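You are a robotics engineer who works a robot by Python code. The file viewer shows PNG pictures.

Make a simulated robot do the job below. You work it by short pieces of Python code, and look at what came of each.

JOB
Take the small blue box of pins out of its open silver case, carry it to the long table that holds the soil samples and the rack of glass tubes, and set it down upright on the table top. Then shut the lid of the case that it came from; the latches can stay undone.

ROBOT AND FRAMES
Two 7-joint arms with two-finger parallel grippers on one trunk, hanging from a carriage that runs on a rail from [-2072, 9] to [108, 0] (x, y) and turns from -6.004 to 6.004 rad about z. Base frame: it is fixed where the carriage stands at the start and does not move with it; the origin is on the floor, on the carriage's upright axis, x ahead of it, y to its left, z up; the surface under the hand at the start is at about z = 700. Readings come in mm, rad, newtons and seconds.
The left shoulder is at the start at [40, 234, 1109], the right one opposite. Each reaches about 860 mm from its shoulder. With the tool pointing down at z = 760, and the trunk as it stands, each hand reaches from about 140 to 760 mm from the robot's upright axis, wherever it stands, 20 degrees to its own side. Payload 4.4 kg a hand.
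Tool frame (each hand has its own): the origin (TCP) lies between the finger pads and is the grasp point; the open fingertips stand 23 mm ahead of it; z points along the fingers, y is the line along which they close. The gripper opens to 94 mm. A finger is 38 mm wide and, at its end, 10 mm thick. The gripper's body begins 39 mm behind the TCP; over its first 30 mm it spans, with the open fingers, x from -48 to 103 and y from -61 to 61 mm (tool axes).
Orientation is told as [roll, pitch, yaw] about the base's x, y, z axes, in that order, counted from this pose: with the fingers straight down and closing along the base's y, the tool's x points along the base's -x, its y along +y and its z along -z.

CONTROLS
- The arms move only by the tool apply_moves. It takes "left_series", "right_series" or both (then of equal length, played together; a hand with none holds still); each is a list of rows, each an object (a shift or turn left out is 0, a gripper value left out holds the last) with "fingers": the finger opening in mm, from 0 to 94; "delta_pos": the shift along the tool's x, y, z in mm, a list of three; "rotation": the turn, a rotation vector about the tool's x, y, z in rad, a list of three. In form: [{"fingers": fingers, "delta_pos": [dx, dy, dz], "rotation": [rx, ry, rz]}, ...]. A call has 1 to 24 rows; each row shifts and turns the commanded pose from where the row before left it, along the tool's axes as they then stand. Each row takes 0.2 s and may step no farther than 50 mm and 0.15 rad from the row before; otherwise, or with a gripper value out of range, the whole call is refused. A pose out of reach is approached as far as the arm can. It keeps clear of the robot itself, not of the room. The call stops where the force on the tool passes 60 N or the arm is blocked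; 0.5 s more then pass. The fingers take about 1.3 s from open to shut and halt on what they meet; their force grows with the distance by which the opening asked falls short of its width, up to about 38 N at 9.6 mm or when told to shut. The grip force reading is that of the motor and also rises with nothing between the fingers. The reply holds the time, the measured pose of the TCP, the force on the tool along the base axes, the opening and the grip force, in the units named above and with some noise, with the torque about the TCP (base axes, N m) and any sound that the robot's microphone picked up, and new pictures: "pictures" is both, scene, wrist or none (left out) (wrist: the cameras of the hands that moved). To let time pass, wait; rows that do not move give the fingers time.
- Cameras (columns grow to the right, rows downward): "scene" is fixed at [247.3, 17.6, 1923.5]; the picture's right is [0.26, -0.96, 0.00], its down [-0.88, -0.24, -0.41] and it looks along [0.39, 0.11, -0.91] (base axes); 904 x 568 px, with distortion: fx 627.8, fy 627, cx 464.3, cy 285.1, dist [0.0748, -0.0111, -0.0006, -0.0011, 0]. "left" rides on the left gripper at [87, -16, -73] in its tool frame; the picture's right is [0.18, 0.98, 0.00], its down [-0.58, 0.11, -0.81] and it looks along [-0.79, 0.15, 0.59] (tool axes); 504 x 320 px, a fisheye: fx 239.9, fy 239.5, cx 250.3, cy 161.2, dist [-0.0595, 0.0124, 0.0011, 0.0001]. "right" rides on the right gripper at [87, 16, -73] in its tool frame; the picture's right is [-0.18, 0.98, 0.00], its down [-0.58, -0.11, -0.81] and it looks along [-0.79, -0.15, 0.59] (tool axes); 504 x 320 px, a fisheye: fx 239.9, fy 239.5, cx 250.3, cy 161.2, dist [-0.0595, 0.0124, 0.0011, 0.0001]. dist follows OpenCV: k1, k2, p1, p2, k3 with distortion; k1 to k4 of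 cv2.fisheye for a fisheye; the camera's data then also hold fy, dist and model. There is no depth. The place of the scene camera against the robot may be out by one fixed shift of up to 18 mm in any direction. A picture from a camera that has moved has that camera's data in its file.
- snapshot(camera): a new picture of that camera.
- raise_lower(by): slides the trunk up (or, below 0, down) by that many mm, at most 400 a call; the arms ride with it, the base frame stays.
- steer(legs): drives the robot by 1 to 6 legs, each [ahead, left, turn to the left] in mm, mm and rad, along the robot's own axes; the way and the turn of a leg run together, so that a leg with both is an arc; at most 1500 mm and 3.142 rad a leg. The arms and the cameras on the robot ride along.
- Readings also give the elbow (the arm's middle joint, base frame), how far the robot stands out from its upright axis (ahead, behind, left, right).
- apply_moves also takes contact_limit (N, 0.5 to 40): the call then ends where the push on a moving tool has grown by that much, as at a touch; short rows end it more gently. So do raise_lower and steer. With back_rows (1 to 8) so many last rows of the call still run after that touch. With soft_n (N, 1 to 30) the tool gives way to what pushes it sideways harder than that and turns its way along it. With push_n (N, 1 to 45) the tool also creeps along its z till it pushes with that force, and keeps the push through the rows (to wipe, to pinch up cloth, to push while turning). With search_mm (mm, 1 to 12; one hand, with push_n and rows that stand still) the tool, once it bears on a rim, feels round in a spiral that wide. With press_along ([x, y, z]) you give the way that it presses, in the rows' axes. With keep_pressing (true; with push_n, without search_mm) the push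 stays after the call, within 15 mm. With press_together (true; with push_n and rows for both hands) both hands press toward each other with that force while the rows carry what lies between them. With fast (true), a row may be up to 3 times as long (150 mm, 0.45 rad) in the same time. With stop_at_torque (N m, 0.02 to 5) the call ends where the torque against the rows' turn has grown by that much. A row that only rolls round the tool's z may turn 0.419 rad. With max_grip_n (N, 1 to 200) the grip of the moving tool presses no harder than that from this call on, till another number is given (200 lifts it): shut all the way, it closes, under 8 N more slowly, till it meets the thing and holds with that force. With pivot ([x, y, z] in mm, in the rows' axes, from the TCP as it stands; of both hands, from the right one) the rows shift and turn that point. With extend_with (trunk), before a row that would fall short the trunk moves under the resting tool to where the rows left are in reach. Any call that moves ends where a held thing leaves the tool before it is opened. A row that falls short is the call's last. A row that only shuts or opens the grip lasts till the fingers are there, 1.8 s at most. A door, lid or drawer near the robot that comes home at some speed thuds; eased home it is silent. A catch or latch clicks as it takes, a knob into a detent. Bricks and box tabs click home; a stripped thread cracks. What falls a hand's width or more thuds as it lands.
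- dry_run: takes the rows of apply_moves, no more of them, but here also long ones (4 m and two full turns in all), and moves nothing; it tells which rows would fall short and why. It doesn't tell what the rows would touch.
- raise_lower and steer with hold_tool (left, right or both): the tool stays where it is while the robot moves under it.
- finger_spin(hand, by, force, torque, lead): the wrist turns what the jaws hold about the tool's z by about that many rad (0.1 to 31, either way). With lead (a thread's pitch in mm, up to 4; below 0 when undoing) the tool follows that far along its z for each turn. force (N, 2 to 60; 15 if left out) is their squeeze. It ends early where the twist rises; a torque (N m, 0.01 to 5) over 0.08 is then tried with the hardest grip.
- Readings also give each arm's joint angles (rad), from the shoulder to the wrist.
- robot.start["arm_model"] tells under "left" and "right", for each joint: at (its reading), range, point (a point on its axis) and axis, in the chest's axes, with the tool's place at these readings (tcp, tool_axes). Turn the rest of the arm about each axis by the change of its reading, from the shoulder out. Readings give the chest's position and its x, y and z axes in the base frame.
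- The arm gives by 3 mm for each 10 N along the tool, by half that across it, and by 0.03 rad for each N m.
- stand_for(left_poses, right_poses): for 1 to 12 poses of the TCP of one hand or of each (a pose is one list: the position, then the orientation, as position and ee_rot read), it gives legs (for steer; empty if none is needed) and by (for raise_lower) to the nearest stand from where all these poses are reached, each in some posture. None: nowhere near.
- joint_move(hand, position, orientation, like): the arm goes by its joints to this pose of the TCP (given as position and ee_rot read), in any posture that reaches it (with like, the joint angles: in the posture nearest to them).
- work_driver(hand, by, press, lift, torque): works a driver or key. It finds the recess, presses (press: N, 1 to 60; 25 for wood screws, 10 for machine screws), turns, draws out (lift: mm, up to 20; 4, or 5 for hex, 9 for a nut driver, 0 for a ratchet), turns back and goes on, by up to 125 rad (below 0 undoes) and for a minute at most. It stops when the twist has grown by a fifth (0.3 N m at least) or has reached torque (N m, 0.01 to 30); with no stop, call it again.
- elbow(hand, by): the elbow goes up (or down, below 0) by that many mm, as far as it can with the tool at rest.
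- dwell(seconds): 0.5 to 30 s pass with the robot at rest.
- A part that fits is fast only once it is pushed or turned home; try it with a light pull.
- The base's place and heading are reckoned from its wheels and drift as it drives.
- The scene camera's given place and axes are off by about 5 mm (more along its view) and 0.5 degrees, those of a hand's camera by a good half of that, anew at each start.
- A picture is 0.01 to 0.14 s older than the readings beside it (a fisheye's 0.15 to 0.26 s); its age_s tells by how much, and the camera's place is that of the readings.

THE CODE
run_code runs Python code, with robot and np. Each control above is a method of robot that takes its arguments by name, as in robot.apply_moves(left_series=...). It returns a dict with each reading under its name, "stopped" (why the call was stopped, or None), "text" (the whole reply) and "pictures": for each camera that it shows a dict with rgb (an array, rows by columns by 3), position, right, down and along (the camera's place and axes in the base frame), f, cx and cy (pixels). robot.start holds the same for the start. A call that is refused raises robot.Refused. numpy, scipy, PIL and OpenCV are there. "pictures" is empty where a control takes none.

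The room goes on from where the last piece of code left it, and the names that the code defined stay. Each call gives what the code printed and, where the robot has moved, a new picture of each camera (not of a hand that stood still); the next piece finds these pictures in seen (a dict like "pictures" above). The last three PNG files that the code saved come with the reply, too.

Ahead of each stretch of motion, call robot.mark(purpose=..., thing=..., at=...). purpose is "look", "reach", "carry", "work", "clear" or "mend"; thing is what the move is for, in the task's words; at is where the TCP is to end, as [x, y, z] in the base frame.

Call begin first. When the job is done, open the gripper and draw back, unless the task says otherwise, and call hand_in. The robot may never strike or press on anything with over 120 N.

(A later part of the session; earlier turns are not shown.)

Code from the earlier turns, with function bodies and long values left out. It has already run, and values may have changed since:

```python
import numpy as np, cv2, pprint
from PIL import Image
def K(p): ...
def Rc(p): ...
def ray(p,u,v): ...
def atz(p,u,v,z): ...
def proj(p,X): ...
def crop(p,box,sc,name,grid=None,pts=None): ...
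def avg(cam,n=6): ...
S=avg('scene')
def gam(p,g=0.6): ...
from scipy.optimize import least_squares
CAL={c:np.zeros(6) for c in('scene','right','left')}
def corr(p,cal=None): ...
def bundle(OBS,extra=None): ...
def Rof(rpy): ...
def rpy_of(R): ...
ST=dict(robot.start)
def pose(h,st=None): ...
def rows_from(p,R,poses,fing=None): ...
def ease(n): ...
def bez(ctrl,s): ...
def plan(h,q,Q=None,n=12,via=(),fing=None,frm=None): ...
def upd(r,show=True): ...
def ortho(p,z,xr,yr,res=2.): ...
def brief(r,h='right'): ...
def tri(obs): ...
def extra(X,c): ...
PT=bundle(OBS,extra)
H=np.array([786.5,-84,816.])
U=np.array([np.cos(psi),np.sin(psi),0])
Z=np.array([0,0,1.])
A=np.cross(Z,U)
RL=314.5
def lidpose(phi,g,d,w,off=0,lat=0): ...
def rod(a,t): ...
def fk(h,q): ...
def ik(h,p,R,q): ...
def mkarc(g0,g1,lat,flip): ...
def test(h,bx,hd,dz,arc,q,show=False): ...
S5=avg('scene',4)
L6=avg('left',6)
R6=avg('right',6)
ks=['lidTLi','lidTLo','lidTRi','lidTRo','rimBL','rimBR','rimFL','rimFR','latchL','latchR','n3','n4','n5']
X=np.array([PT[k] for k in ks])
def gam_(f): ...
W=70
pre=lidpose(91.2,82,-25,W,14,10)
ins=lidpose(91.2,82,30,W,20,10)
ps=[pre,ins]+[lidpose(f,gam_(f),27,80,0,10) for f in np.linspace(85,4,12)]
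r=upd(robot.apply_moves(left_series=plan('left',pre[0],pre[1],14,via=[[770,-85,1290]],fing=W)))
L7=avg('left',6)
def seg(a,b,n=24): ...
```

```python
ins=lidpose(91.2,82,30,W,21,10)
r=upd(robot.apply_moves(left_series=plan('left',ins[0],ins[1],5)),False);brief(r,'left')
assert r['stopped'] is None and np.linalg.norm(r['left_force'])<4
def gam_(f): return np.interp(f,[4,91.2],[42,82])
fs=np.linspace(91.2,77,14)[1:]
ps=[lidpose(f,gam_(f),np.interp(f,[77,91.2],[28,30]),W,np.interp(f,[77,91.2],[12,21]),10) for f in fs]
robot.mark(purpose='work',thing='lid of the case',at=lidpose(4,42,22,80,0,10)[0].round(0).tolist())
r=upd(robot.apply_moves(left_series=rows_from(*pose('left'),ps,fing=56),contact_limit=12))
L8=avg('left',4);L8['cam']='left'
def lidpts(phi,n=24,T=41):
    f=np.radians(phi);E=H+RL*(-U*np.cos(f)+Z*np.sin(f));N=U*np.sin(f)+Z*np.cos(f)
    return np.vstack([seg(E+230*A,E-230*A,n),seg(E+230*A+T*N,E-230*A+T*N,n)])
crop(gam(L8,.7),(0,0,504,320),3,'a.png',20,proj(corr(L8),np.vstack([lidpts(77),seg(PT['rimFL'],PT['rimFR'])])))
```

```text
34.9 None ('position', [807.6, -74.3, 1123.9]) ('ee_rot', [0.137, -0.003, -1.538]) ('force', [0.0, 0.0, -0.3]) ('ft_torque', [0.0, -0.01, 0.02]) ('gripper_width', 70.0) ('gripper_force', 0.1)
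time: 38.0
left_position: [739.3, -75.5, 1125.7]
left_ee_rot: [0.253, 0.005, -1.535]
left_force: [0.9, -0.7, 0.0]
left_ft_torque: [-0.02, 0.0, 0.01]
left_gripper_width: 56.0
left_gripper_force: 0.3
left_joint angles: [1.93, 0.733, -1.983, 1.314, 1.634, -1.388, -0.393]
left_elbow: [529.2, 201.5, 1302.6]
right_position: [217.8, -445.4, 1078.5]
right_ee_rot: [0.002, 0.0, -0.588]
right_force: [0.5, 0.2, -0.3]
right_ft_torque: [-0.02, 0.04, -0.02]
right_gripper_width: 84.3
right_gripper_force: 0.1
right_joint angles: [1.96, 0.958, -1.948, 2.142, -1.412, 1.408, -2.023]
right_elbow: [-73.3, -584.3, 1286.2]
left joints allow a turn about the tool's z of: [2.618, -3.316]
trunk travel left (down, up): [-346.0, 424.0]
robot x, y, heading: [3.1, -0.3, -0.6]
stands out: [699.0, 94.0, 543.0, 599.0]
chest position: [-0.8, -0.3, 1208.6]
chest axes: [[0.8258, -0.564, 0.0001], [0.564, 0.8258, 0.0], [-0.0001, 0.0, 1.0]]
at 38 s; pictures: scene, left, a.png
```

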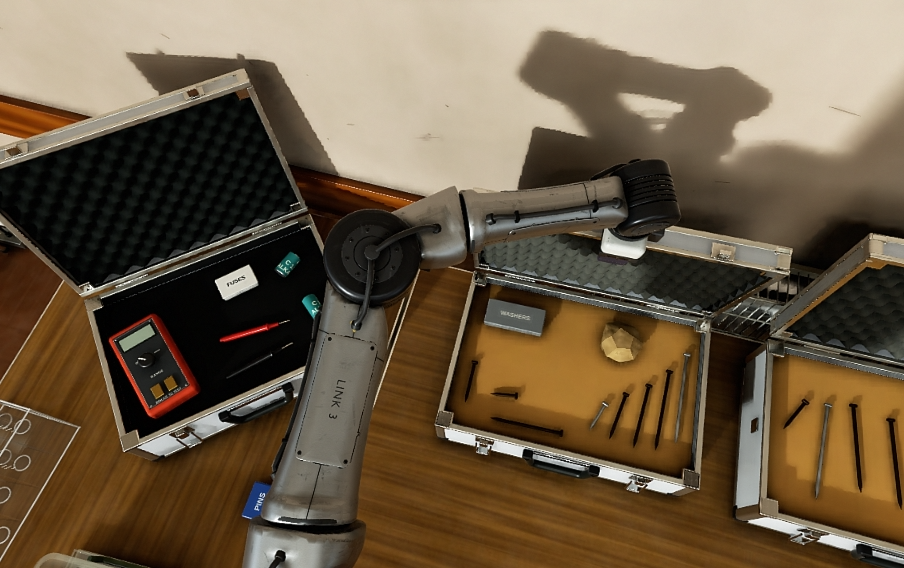

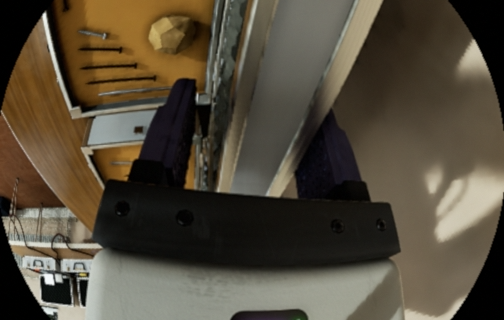

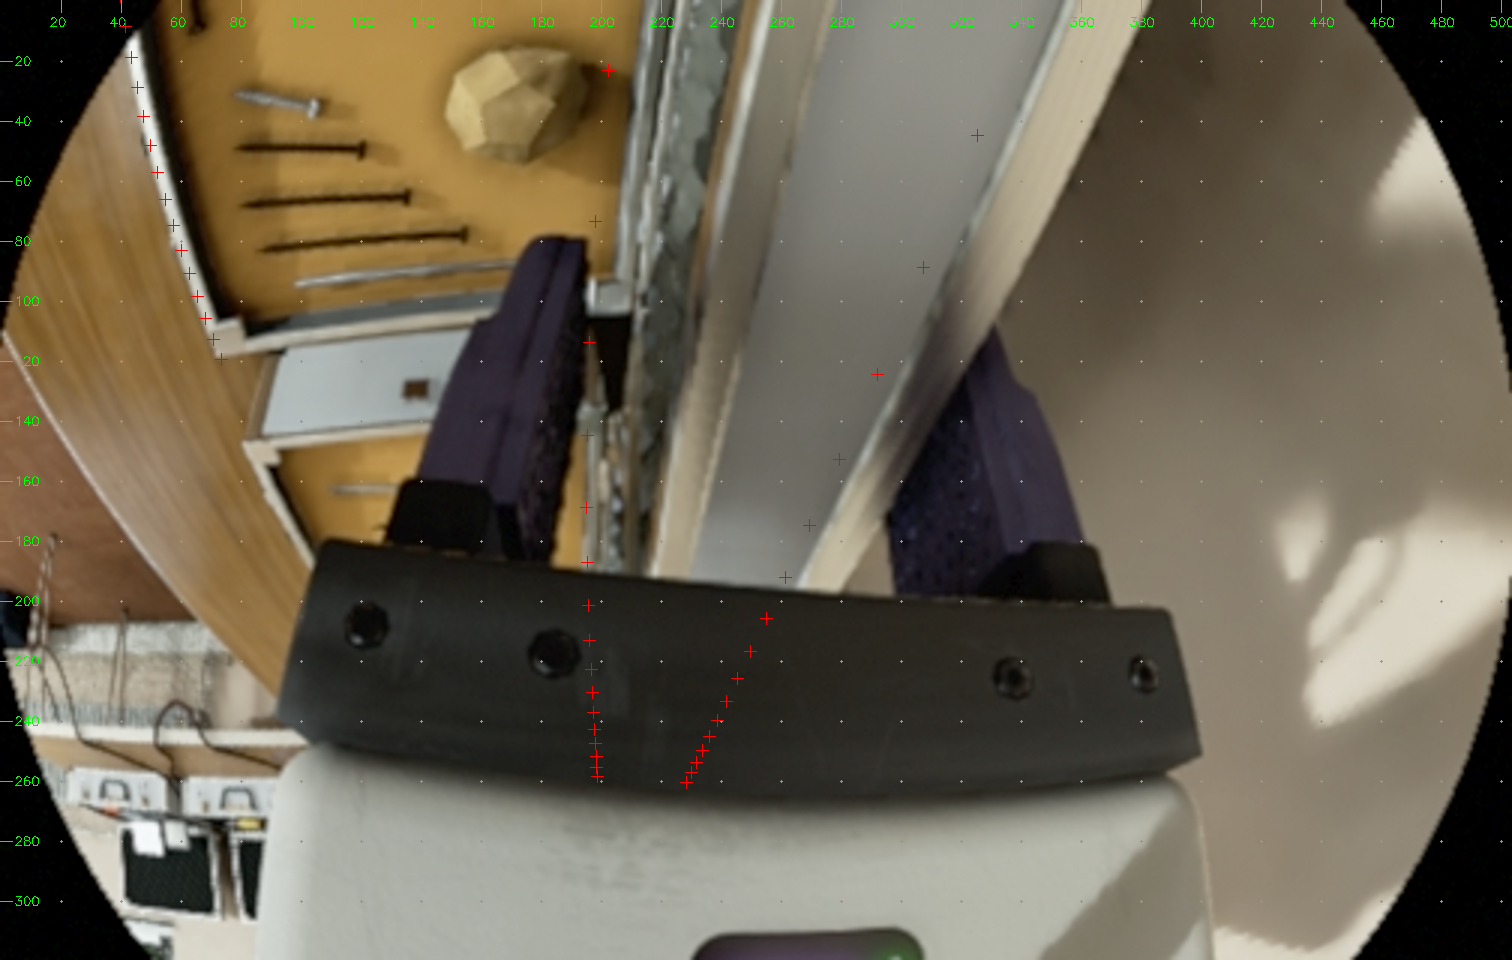

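```python
fs=77+(8-77)*ease(20)
ws=np.interp(fs,[12,50],[77,56])
ps=[lidpose(f,gam_(f),np.interp(f,[8,77],[25,28]),2*np.interp(f,[8,50,77],[38.5,28,23]),0,10) for f in fs]
rows=rows_from(*pose('left'),ps,fing=ws)
t=robot.dry_run(left_series=rows)['text'];print(t);assert 'every row' in t
r=upd(robot.apply_moves(left_series=rows))
L9=avg('left',6);L9['cam']='left';R9=avg('right',6);R9['cam']='right'
crop(gam(L9,.7),(0,0,504,320),3,'a.png',20,proj(corr(L9),np.vstack([lidpts(8),seg(PT['rimFL'],PT['rimFR'])])))
crop(gam(R9,.7),(360,0,504,170),6,'b.png',10)
```

```text
every row is in reach
time: 42.4
left_position: [501.6, -84.9, 884.3]
left_ee_rot: [0.804, 0.005, -1.538]
left_force: [-2.6, 0.1, -3.3]
left_ft_torque: [0.05, 0.0, -0.03]
left_gripper_width: 77.1
left_gripper_force: 1.8
left_joint angles: [1.511, 0.586, -2.199, 2.112, 0.572, -1.635, 0.859]
left_elbow: [536.6, 140.0, 1169.0]
right_position: [217.1, -445.4, 1078.0]
right_ee_rot: [0.0, 0.002, -0.588]
right_force: [0.2, -0.4, 0.1]
right_ft_torque: [-0.04, -0.01, -0.01]
right_gripper_width: 84.3
right_gripper_force: 0.1
right_joint angles: [1.96, 0.958, -1.948, 2.142, -1.412, 1.408, -2.023]
right_elbow: [-73.3, -584.3, 1286.2]
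left joints allow a turn about the tool's z of: [4.014, -4.014]
trunk travel left (down, up): [-346.0, 424.0]
robot x, y, heading: [3.0, -0.4, -0.6]
stands out: [513.0, 94.0, 500.0, 599.0]
chest position: [-0.9, 0.9, 1208.7]
chest axes: [[0.8258, -0.564, -0.0004], [0.564, 0.8258, -0.0003], [0.0005, 0.0, 1.0]]
at 42 s; pictures: scene, left, a.png, b.png
```

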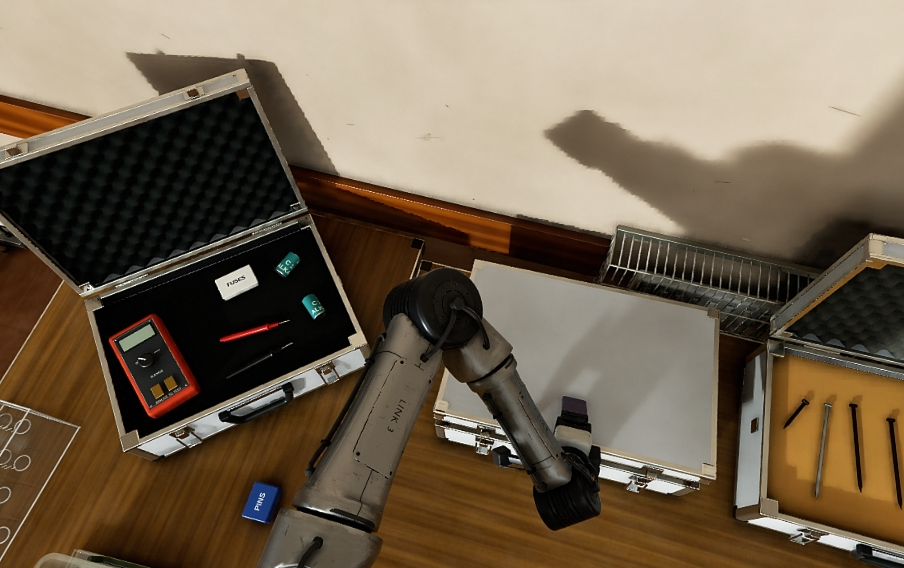

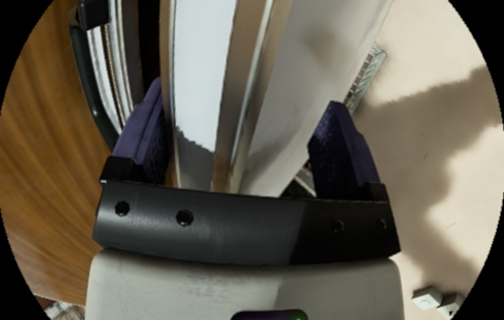

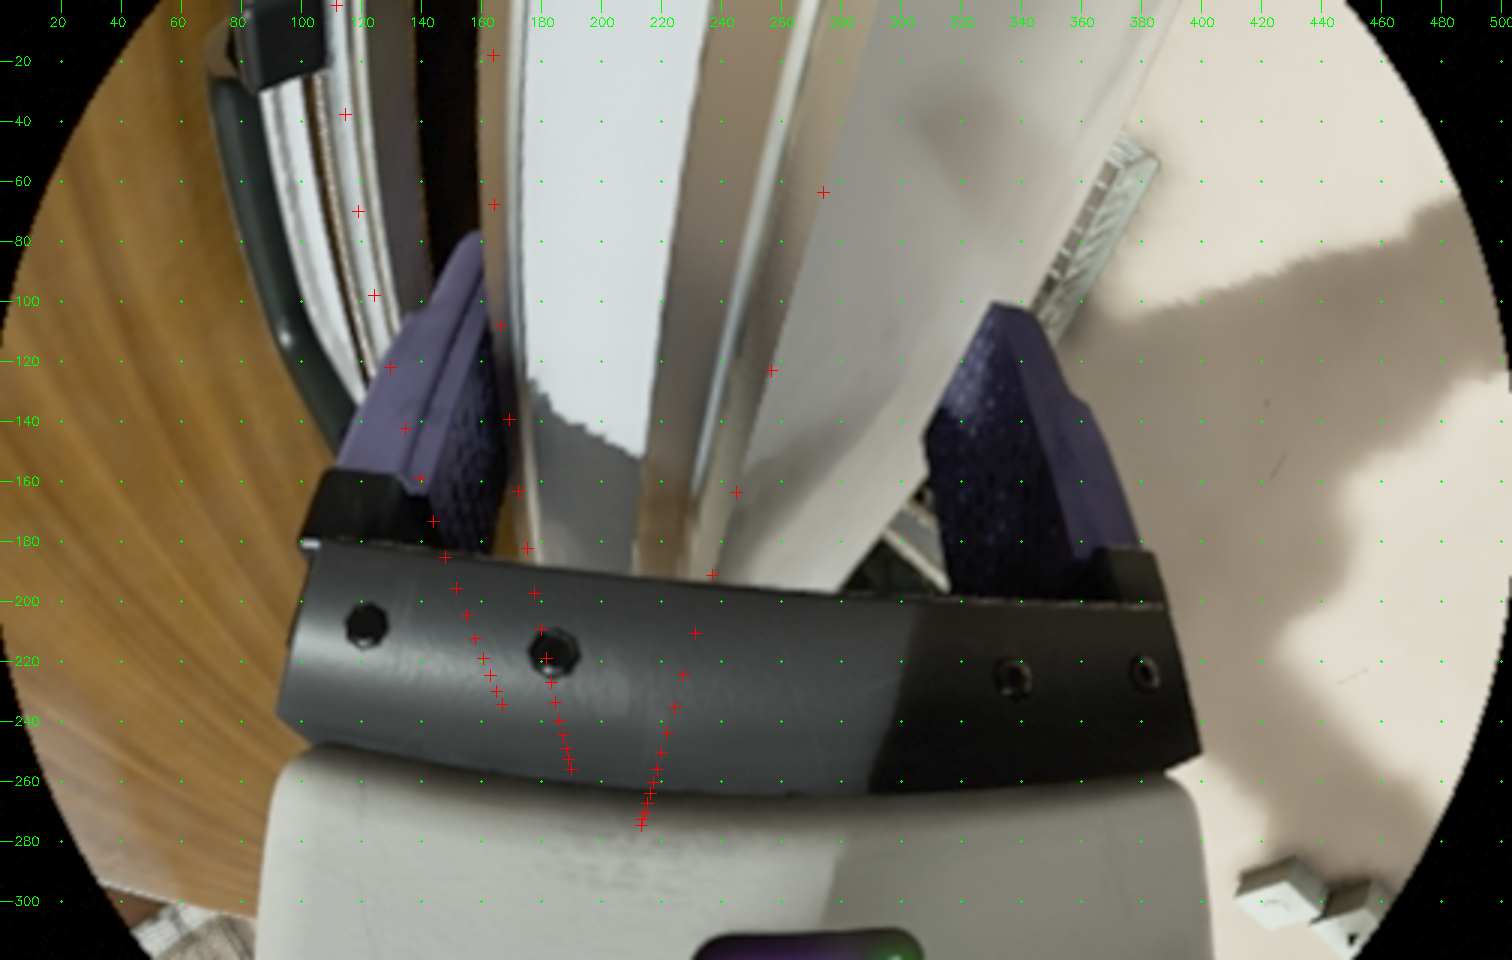

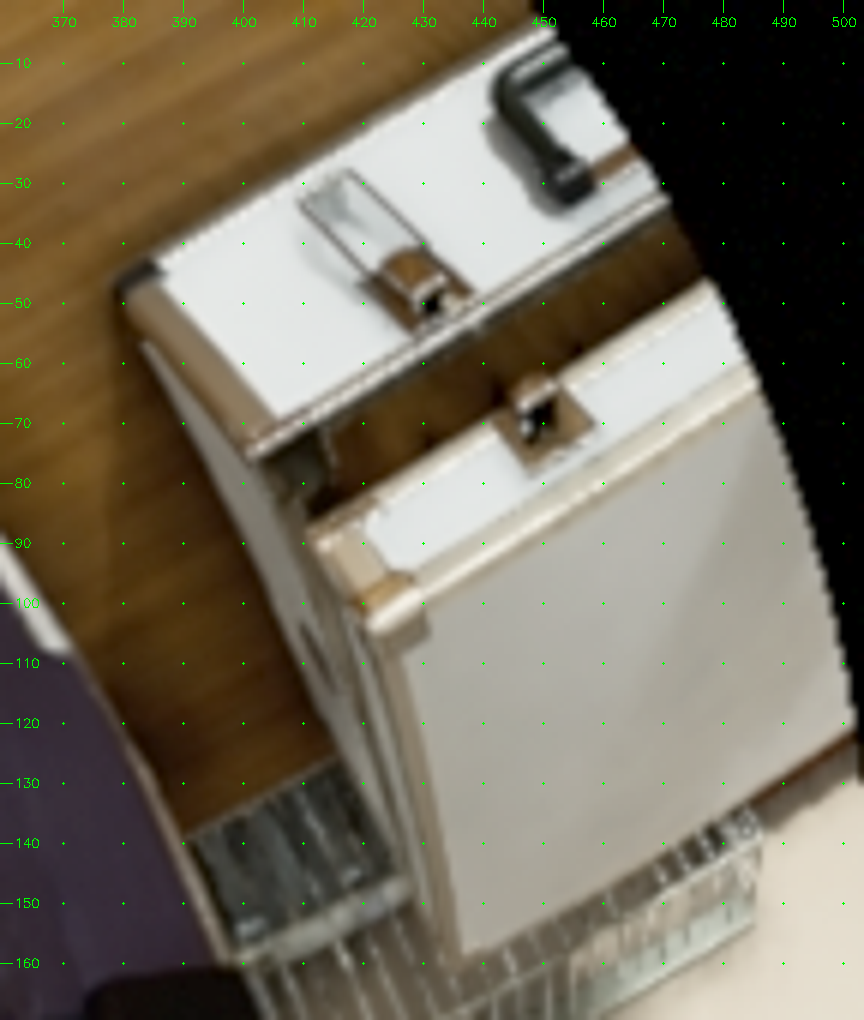

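```python
def toolcam(p,Pp,Rp):
    q=dict(p);q['position']=Rp.T@(p['position']-Pp)
    for k in('right','down','along'):q[k]=Rp.T@p[k]
    return q
Pp,Rp=pose('left');TC=toolcam(L9,Pp,Rp);print(TC['position'],Rc(TC).T)
fo=[(1,-35,181,77.5),(1,35,323.5,99.5),(1,-46.85,158.3,75.7),(1,46.85,343.3,102.7),(1,-28,195,79.5),(-1,35,301.5,143),(-1,46.85,319,146),(-1,-46.85,163.3,127),(1,38.55,331,100.5),(-1,38.55,307.5,144)]
def f(x):
    c=corr(TC,{'left':x[:6]})
    return np.r_[np.concatenate([proj(c,[s*x[6],y,23])[0]-[u,v] for s,y,u,v in fo])/.7,x[:3]/2,x[3:6]/.004]
s_=least_squares(f,np.r_[np.zeros(6),17],x_scale='jac');print(s_.x.round(4).tolist(),s_.fun.round(1));CL2={'left':s_.x[:6]}
print('old',f(np.r_[CAL['left'],s_.x[6]]).round(1))
def uz(X): return np.array([(X-H)@U,X[2]])
def line2(p,u,v,cal=CL2):
    o,d=ray(corr(p,cal),u,v);return uz(o),np.array([d@U,d[2]])
def u_at(p,u,v,z):
    o,d=line2(p,u,v);return round(o[0]+d[0]*(z-o[1])/d[1],1)
for z in(810,815,820):
    print(z,'L9',u_at(L9,120.5,40,z),u_at(L9,128.5,90,z),'L8',u_at(L8,52,55,z),u_at(L8,66,98,z),'L7',u_at(L7,60.5,37,z),u_at(L7,69,70,z))
for z in(850,855,860):print('lid',z,u_at(L9,158.5,40,z),u_at(L9,160.5,85,z))
w=ST['left_gripper_width']
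print('tip inner',uz(Pp+Rp@[0,-w/2,23]),'outer',uz(Pp+Rp@[0,-w/2-10,23]),'upper tip',uz(Pp+Rp@[0,w/2,23]),'inner@TCP',uz(Pp+Rp@[0,-w/2,0]))
# finger outline in the plane x=+half width
c=corr(TC,CL2)
for u,v in[(181,77.5),(170,77),(163,79),(156,90),(149,103),(143,105),(121,157)]:
    o,d=ray(c,u,v);X=o+d*(s_.x[6]-o[0])/d[0];print((u,v),X.round(1),'thick',round(-X[1]-35,1))
crop(gam(L9,.7),(70,0,220,140),9,'a.png',10)
```

```text
[ 86.746 -17.27  -72.645] [[ 0.187  0.982  0.001]
 [-0.58   0.111 -0.807]
 [-0.793  0.15   0.59 ]]
[1.7768, -0.2161, 6.4035, -0.0004, -0.0028, 0.003, 17.6504] [ 0.9  0.2  0.6 -0.8 -0.6  0.7  0.6  1.4  1.7 -0.9 -0.3  0.3 -0.1 -0.4 -0.8 -0.2 -1.3 -0.2 -1.2 -0.1  0.9 -0.1  3.2 -0.1 -0.7  0.7]
old [  1.2   2.1 -11.   -0.9   1.8   2.5 -12.    0.8   0.7   1.   -9.2  -2.7  -9.9  -3.4   0.2  -2.3 -13.3  -0.4 -10.4  -3.1   1.5   1.   -0.5   0.3   1.4   0.6]
810 L9 -309.1 -308.9 L8 -316.4 -316.4 L7 -314.3 -313.7
815 L9 -310.7 -310.4 L8 -313.2 -313.3 L7 -310.8 -310.2
820 L9 -312.3 -312.0 L8 -310.1 -310.1 L7 -307.2 -306.6
lid 850 -307.2 -307.3
lid 855 -309.8 -309.9
lid 860 -312.3 -312.4
tip inner [-294.921  840.581] outer [-301.859  833.38 ] upper tip [-241.429  896.103] inner@TCP [-311.485  856.539]
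(181, 77.5) [ 17.7 -35.3  23.1] thick 0.3
(170, 77) [ 17.7 -40.7  22.9] thick 5.7
(163, 79) [ 17.7 -43.6  20.9] thick 8.6
(156, 90) [ 17.7 -44.4  12.2] thick 9.4
(149, 103) [ 17.7 -44.9   3.2] thick 9.9
(143, 105) [ 17.7 -47.2   1.8] thick 12.2
(121, 157) [ 17.7 -47.4 -25. ] thick 12.4
at 42 s; pictures: a.png
```

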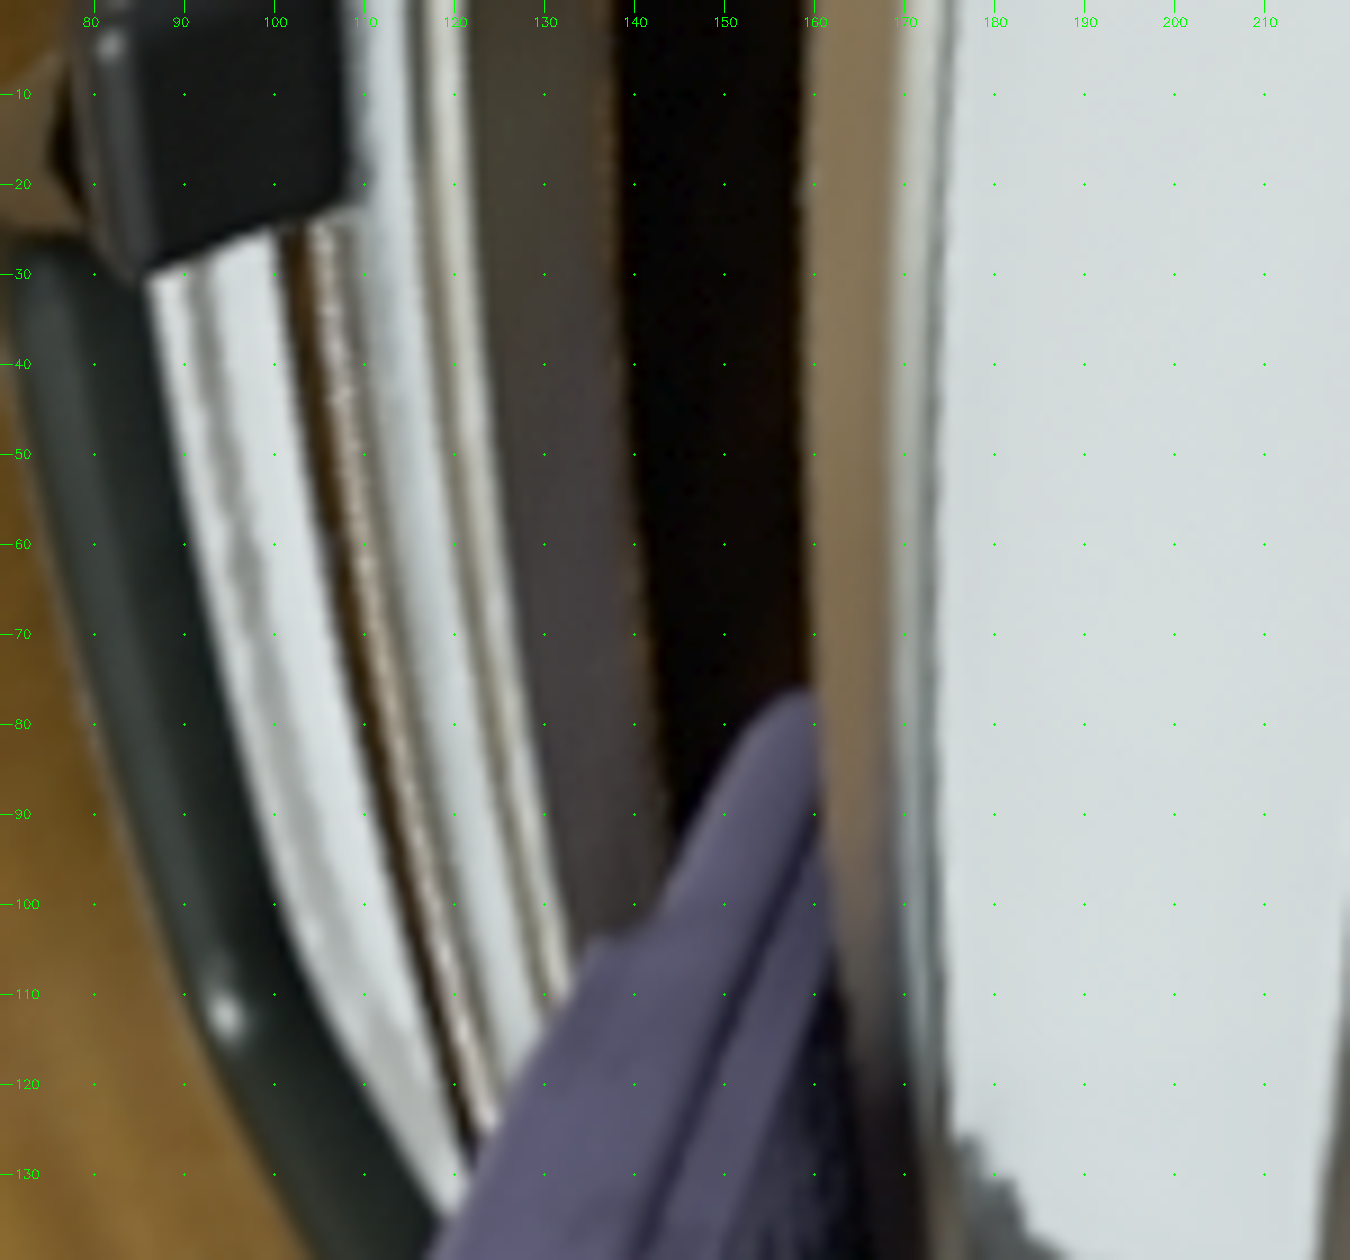

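```python
def f(x):
    c=corr(TC,{'left':x[:6]})
    return np.r_[np.concatenate([proj(c,[s*x[6],y+np.sign(y)*x[7],x[8]])[0]-[u,v] for s,y,u,v in fo])/.7,x[:3]/2,x[3:6]/.004]
s_=least_squares(f,np.r_[np.zeros(6),17,0,23],x_scale='jac');print(s_.x.round(4).tolist(),s_.fun.round(1),s_.cost)
g=lambda x:f(np.r_[x,23])
s2=least_squares(g,np.r_[np.zeros(6),17,0],x_scale='jac');print(s2.x.round(4).tolist(),s2.fun.round(1),s2.cost)
for nm,cal in(('free',s_.x[:6]),('z23',s2.x[:6]),('bundle',CAL['left']),('none',np.zeros(6))):
    cal={'left':cal};out=[]
    for pp,u,v in((L8,52,55),(L7,60.5,37)):
        o1,d1=line2(L9,120.5,40,cal);o2,d2=line2(pp,u,v,cal);t=np.linalg.solve(np.c_[d1,-d2],o2-o1);out.append((o1+t[0]*d1).round(1))
    o1,d1=line2(L9,158.5,40,cal);o2=uz(Pp+Rp@[0,-w/2,23]);d2=-np.array([Rp[:,2]@U,Rp[2,2]]);t=np.linalg.solve(np.c_[d1,-d2],o2-o1)
    E=o1+t[0]*d1
    print(nm,'rim',out,'lid edge',E.round(1),'d',t[1].round(1),'R',np.hypot(E[0],E[1]-816).round(1))
```

```text
[1.5482, 0.5997, 0.8181, -0.0, -0.001, 0.003, 18.4806, 2.0427, 23.5584] [ 0.2  0.1  1.5 -0.5  0.2  0.7  0.1  1.3 -0.  -1.1  0.4  0.3 -0.6 -0.5 -0.3 -0.2 -0.9 -0.  -0.8 -0.1  0.8  0.3  0.4 -0.  -0.3  0.7] 4.983604902411333
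[1.5536, 0.9742, 0.7393, -0.0002, -0.0011, 0.003, 18.4473, 1.9597] [ 0.2  0.1  1.5 -0.5  0.2  0.7  0.1  1.3  0.  -1.1  0.4  0.3 -0.6 -0.5 -0.3 -0.2 -0.9 -0.  -0.8 -0.1  0.8  0.5  0.4 -0.  -0.3  0.7] 5.007939065304675
free rim [array([-314.5,  818.4]), array([-313.6,  815.6])] lid edge [-314.2  859.2] d 26.8 R 317.2
z23 rim [array([-314.7,  818.6]), array([-313.8,  815.8])] lid edge [-314.4  859.4] d 27.1 R 317.4
bundle rim [array([-313.3,  817.2]), array([-312.3,  813.9])] lid edge [-312.1  857.1] d 23.9 R 314.8
none rim [array([-316.2,  818.8]), array([-315.5,  816.3])] lid edge [-317.9  862.8] d 32.0 R 321.4
at 42 s; pictures: none, as the robot has not moved
```

```python
Pp,Rp=pose('left')
way=np.array([[0,0],[-8.7,-12.5],[-13.2,-14.2],[-19.2,-20.2],[-24,-23.5]])
Ls=np.r_[0,np.cumsum(np.linalg.norm(np.diff(way,axis=0),axis=1))]
ss=np.r_[np.array([.15,.4,.65,.85,1])*Ls[1],np.linspace(Ls[1],Ls[-1],14)[1:]]
ps=[(Pp+U*np.interp(s,Ls,way[:,0])+Z*np.interp(s,Ls,way[:,1]),Rp) for s in ss]
robot.mark(purpose='work',thing='lid of the case',at=ps[-1][0].round(0).tolist())
r=upd(robot.apply_moves(left_series=rows_from(Pp,Rp,ps),contact_limit=9))
L10=avg('left',6);L10['cam']='left';R10=avg('right',6);R10['cam']='right'
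crop(gam(L10,.7),(60,0,360,200),5,'a.png',20)
crop(gam(R10,.7),(360,0,504,170),6,'b.png',10)
```

```text
time: 46.3
left_position: [478.7, -86.7, 860.2]
left_ee_rot: [0.804, 0.003, -1.536]
left_force: [0.3, -0.8, 0.3]
left_ft_torque: [-0.02, -0.02, 0.0]
left_gripper_width: 76.8
left_gripper_force: 0.0
left_joint angles: [1.443, 0.543, -2.203, 2.11, 0.539, -1.679, 0.916]
left_elbow: [532.4, 127.9, 1149.8]
right_position: [217.6, -445.4, 1078.3]
right_ee_rot: [0.002, 0.0, -0.588]
right_force: [-0.8, 0.5, 0.3]
right_ft_torque: [0.01, 0.02, 0.03]
right_gripper_width: 84.3
right_gripper_force: 0.1
right_joint angles: [1.96, 0.958, -1.948, 2.142, -1.412, 1.408, -2.023]
right_elbow: [-73.3, -584.3, 1286.2]
left joints allow a turn about the tool's z of: [4.189, -3.84]
trunk travel left (down, up): [-346.0, 424.0]
robot x, y, heading: [3.1, -0.3, -0.6]
stands out: [494.0, 94.0, 485.0, 599.0]
chest position: [-0.4, 0.9, 1208.7]
chest axes: [[0.8258, -0.564, -0.0001], [0.564, 0.8258, 0.0], [0.0001, 0.0, 1.0]]
at 46 s; pictures: scene, left, a.png, b.png
```

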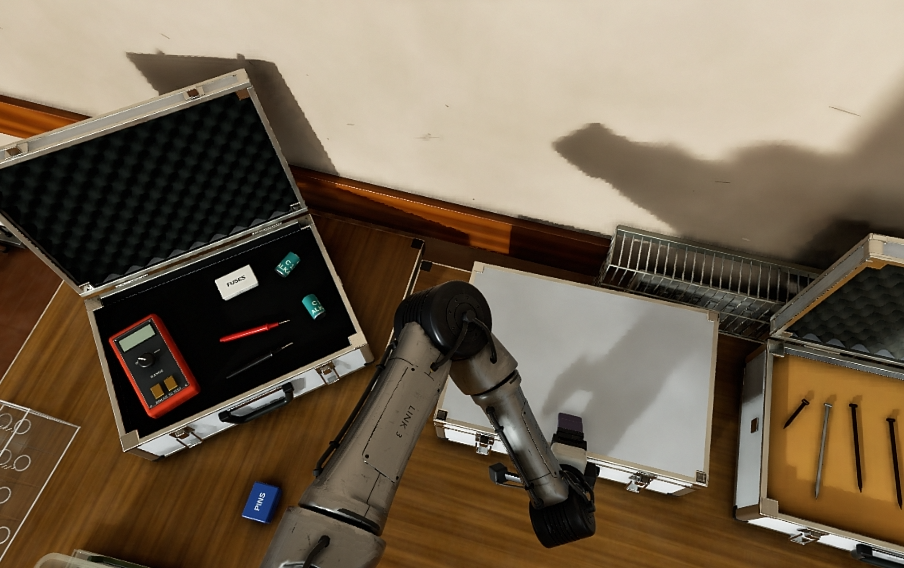

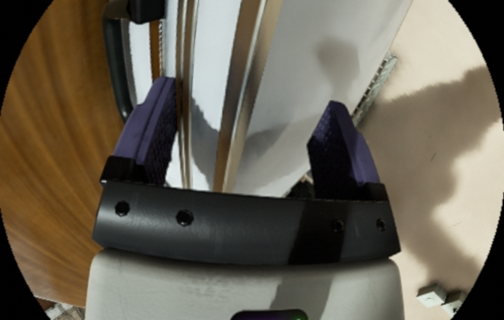

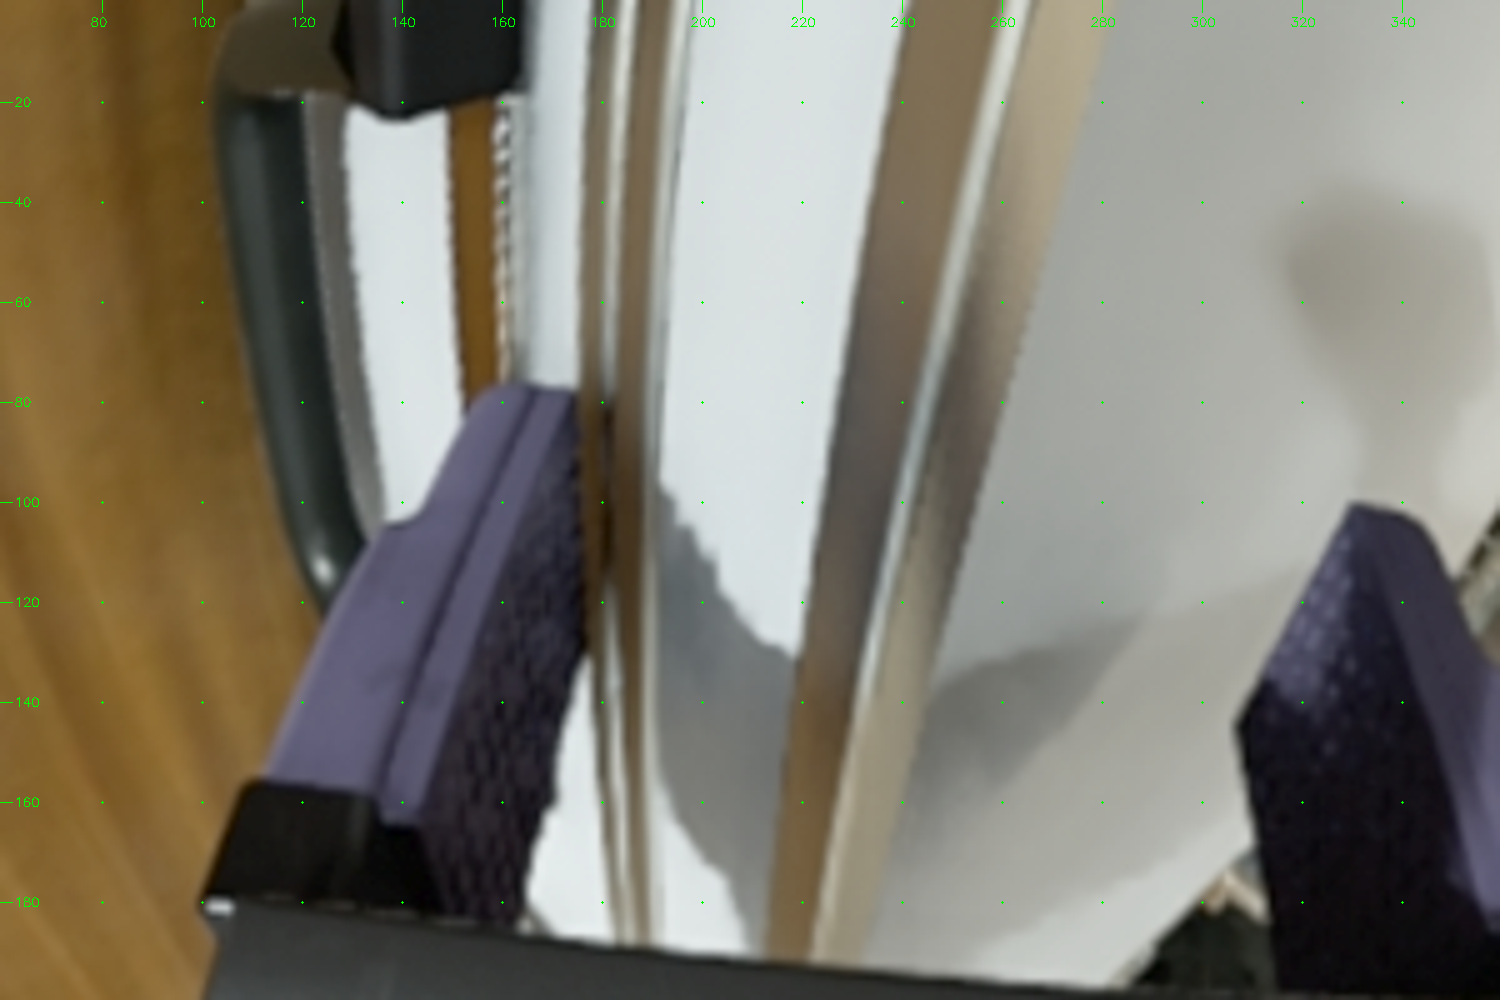

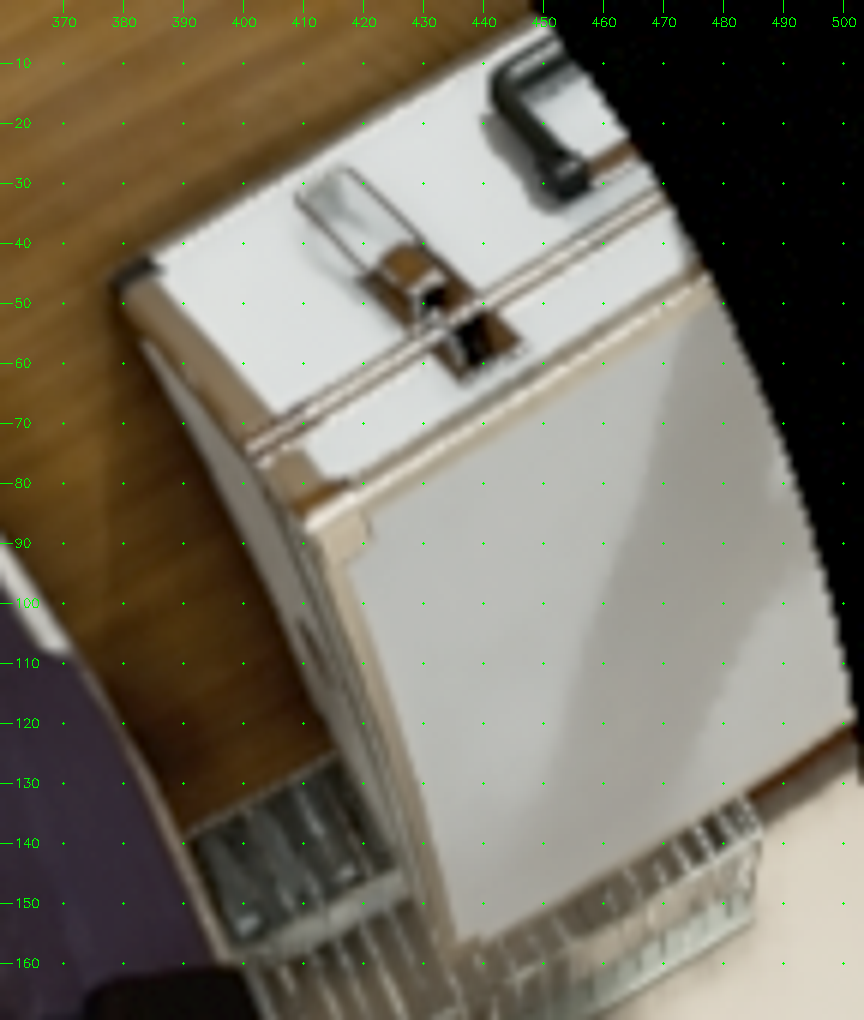

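```python
Pp,Rp=pose('left');end=[415,-125,1000]
rows=plan('left',end,None,8,via=[Pp-70*Rp[:,2]],fing=[None]*3+[94]*5)
t=robot.dry_run(left_series=rows)['text'];print(t);assert 'every row' in t
robot.mark(purpose='clear',thing='lid of the case',at=end)
r=upd(robot.apply_moves(left_series=rows))
S9=avg('scene',5);S9['cam']='scene';L11=avg('left',5);L11['cam']='left'
crop(gam(S9,.8),(0,200,904,568),2,'a.png')
crop(gam(L11,.8),(0,0,504,220),3,'b.png')
Image.fromarray(np.clip(np.abs(S9['rgb'].astype(int)-S['rgb'])*3,0,255).astype(np.uint8)).save('c.png')
```

```text
every row is in reach
time: 48.4
left_position: [415.2, -122.7, 1002.3]
left_ee_rot: [0.805, 0.001, -1.537]
left_force: [0.4, 0.8, 0.4]
left_ft_torque: [0.03, 0.02, 0.02]
left_gripper_width: 93.8
left_gripper_force: 0.1
left_joint angles: [1.775, 0.365, -2.112, 2.321, 0.983, -1.803, 1.059]
left_elbow: [518.3, 59.3, 1269.1]
right_position: [217.7, -445.3, 1078.3]
right_ee_rot: [0.002, 0.0, -0.588]
right_force: [-0.4, -0.5, 0.2]
right_ft_torque: [0.03, -0.05, -0.02]
right_gripper_width: 84.3
right_gripper_force: 0.0
right_joint angles: [1.957, 0.958, -1.946, 2.142, -1.414, 1.407, -2.023]
right_elbow: [-74.5, -584.6, 1289.6]
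left joints allow a turn about the tool's z of: [4.363, -2.094]
trunk travel left (down, up): [-346.0, 424.0]
robot x, y, heading: [3.1, -0.3, -0.6]
stands out: [483.0, 94.0, 421.0, 599.0]
chest position: [-0.4, 0.5, 1210.4]
chest axes: [[0.8258, -0.564, -0.0001], [0.564, 0.8258, 0.0001], [0.0001, -0.0001, 1.0]]
at 48 s; pictures: scene, left, a.png, b.png, c.png
```

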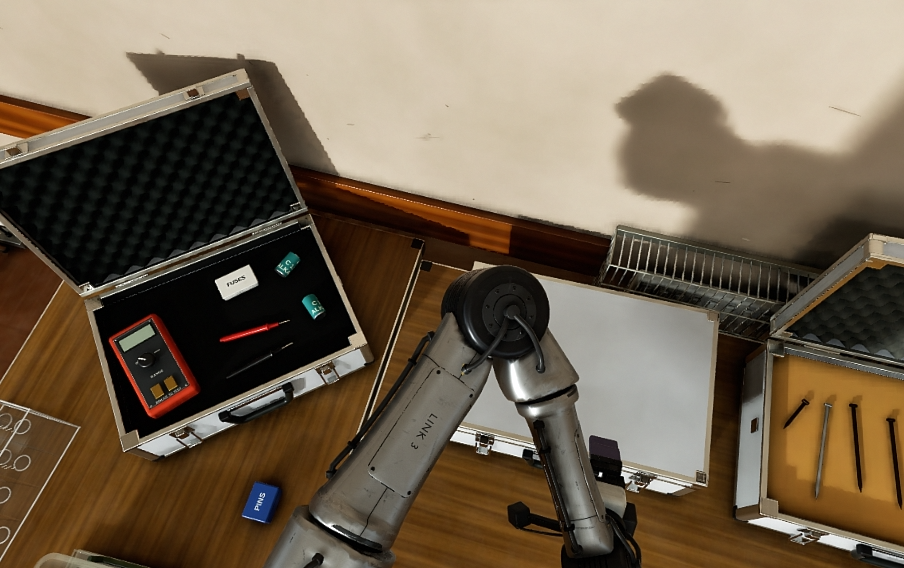

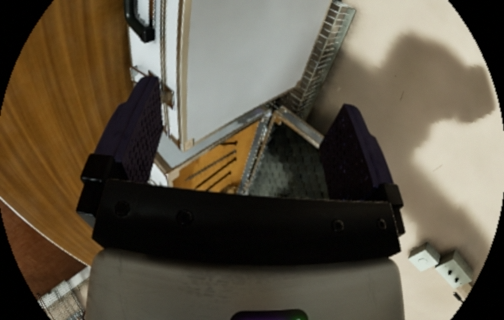

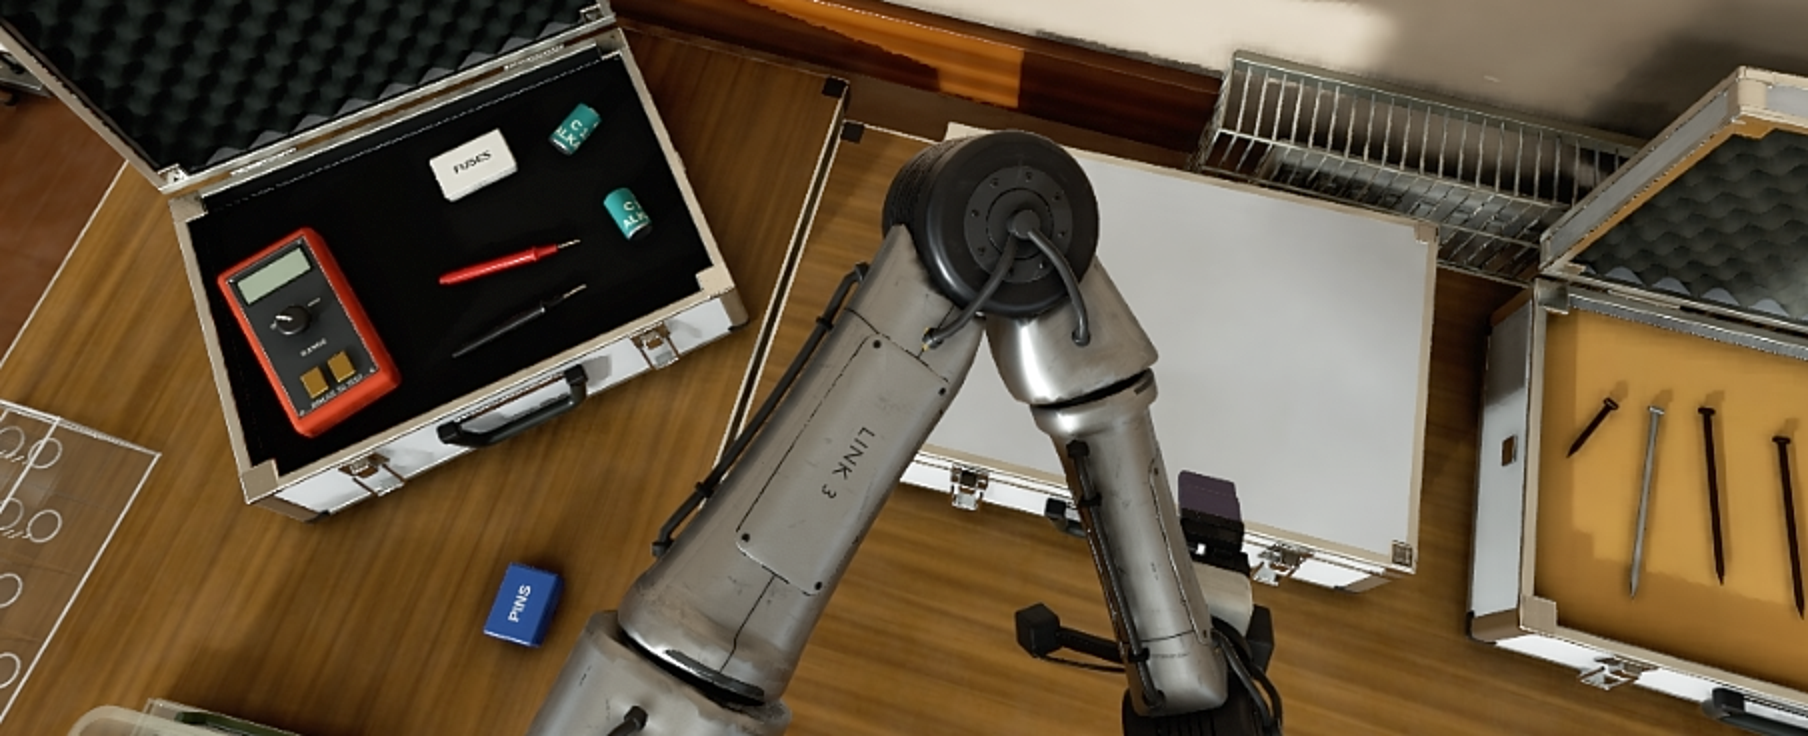

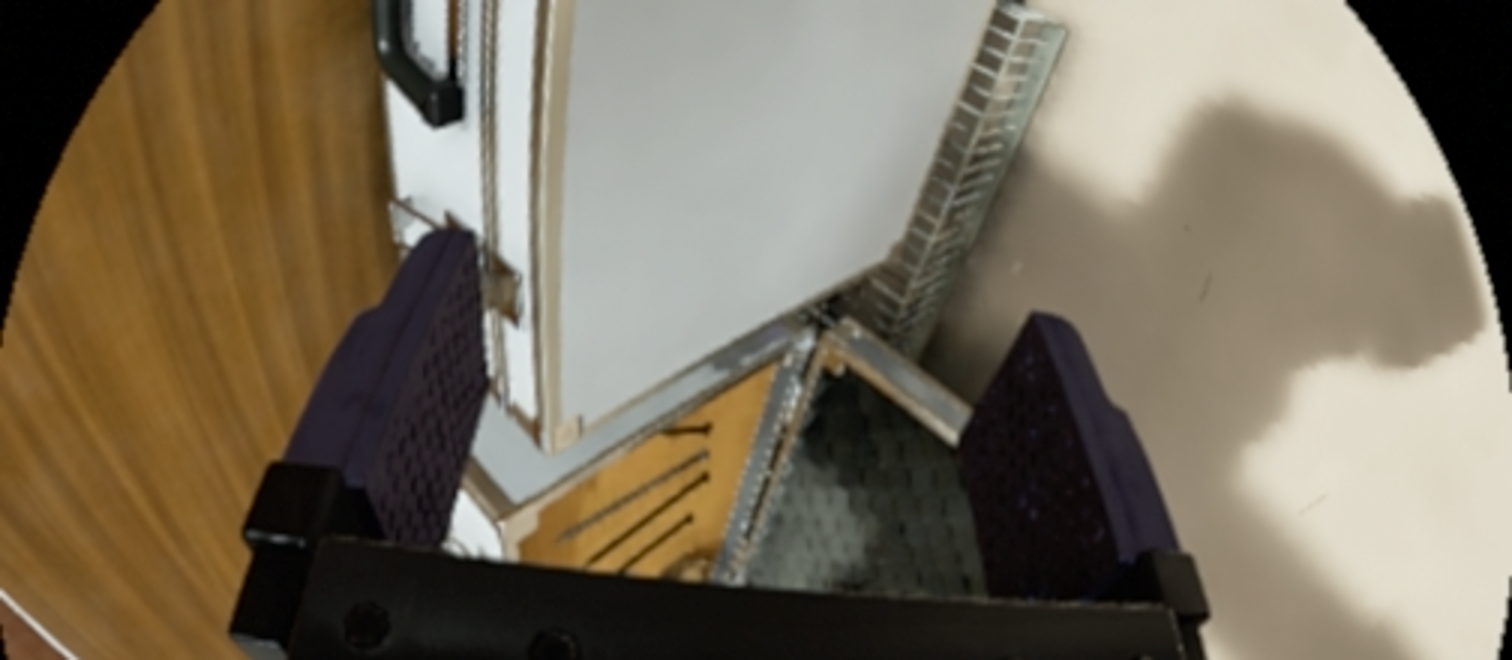

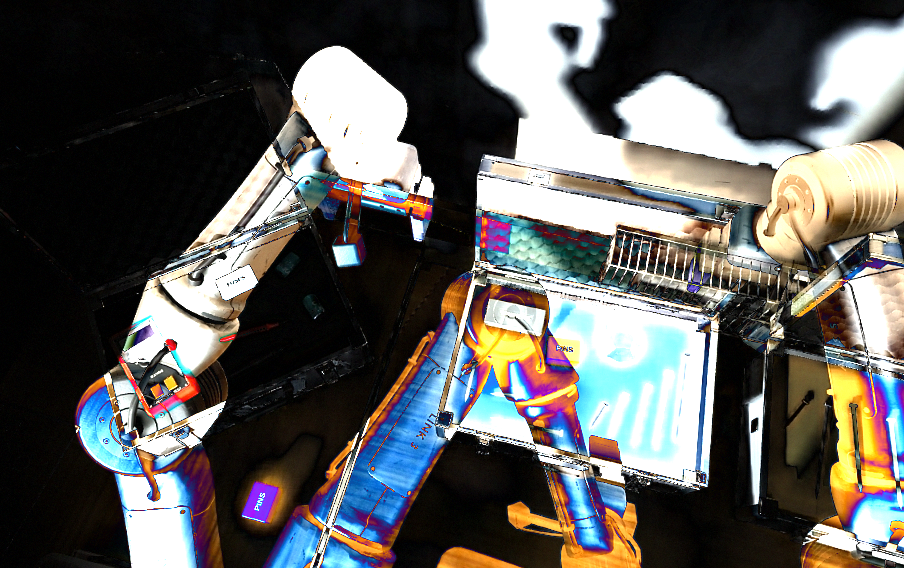

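Request:
hand_in()

```text
Handed in.
```

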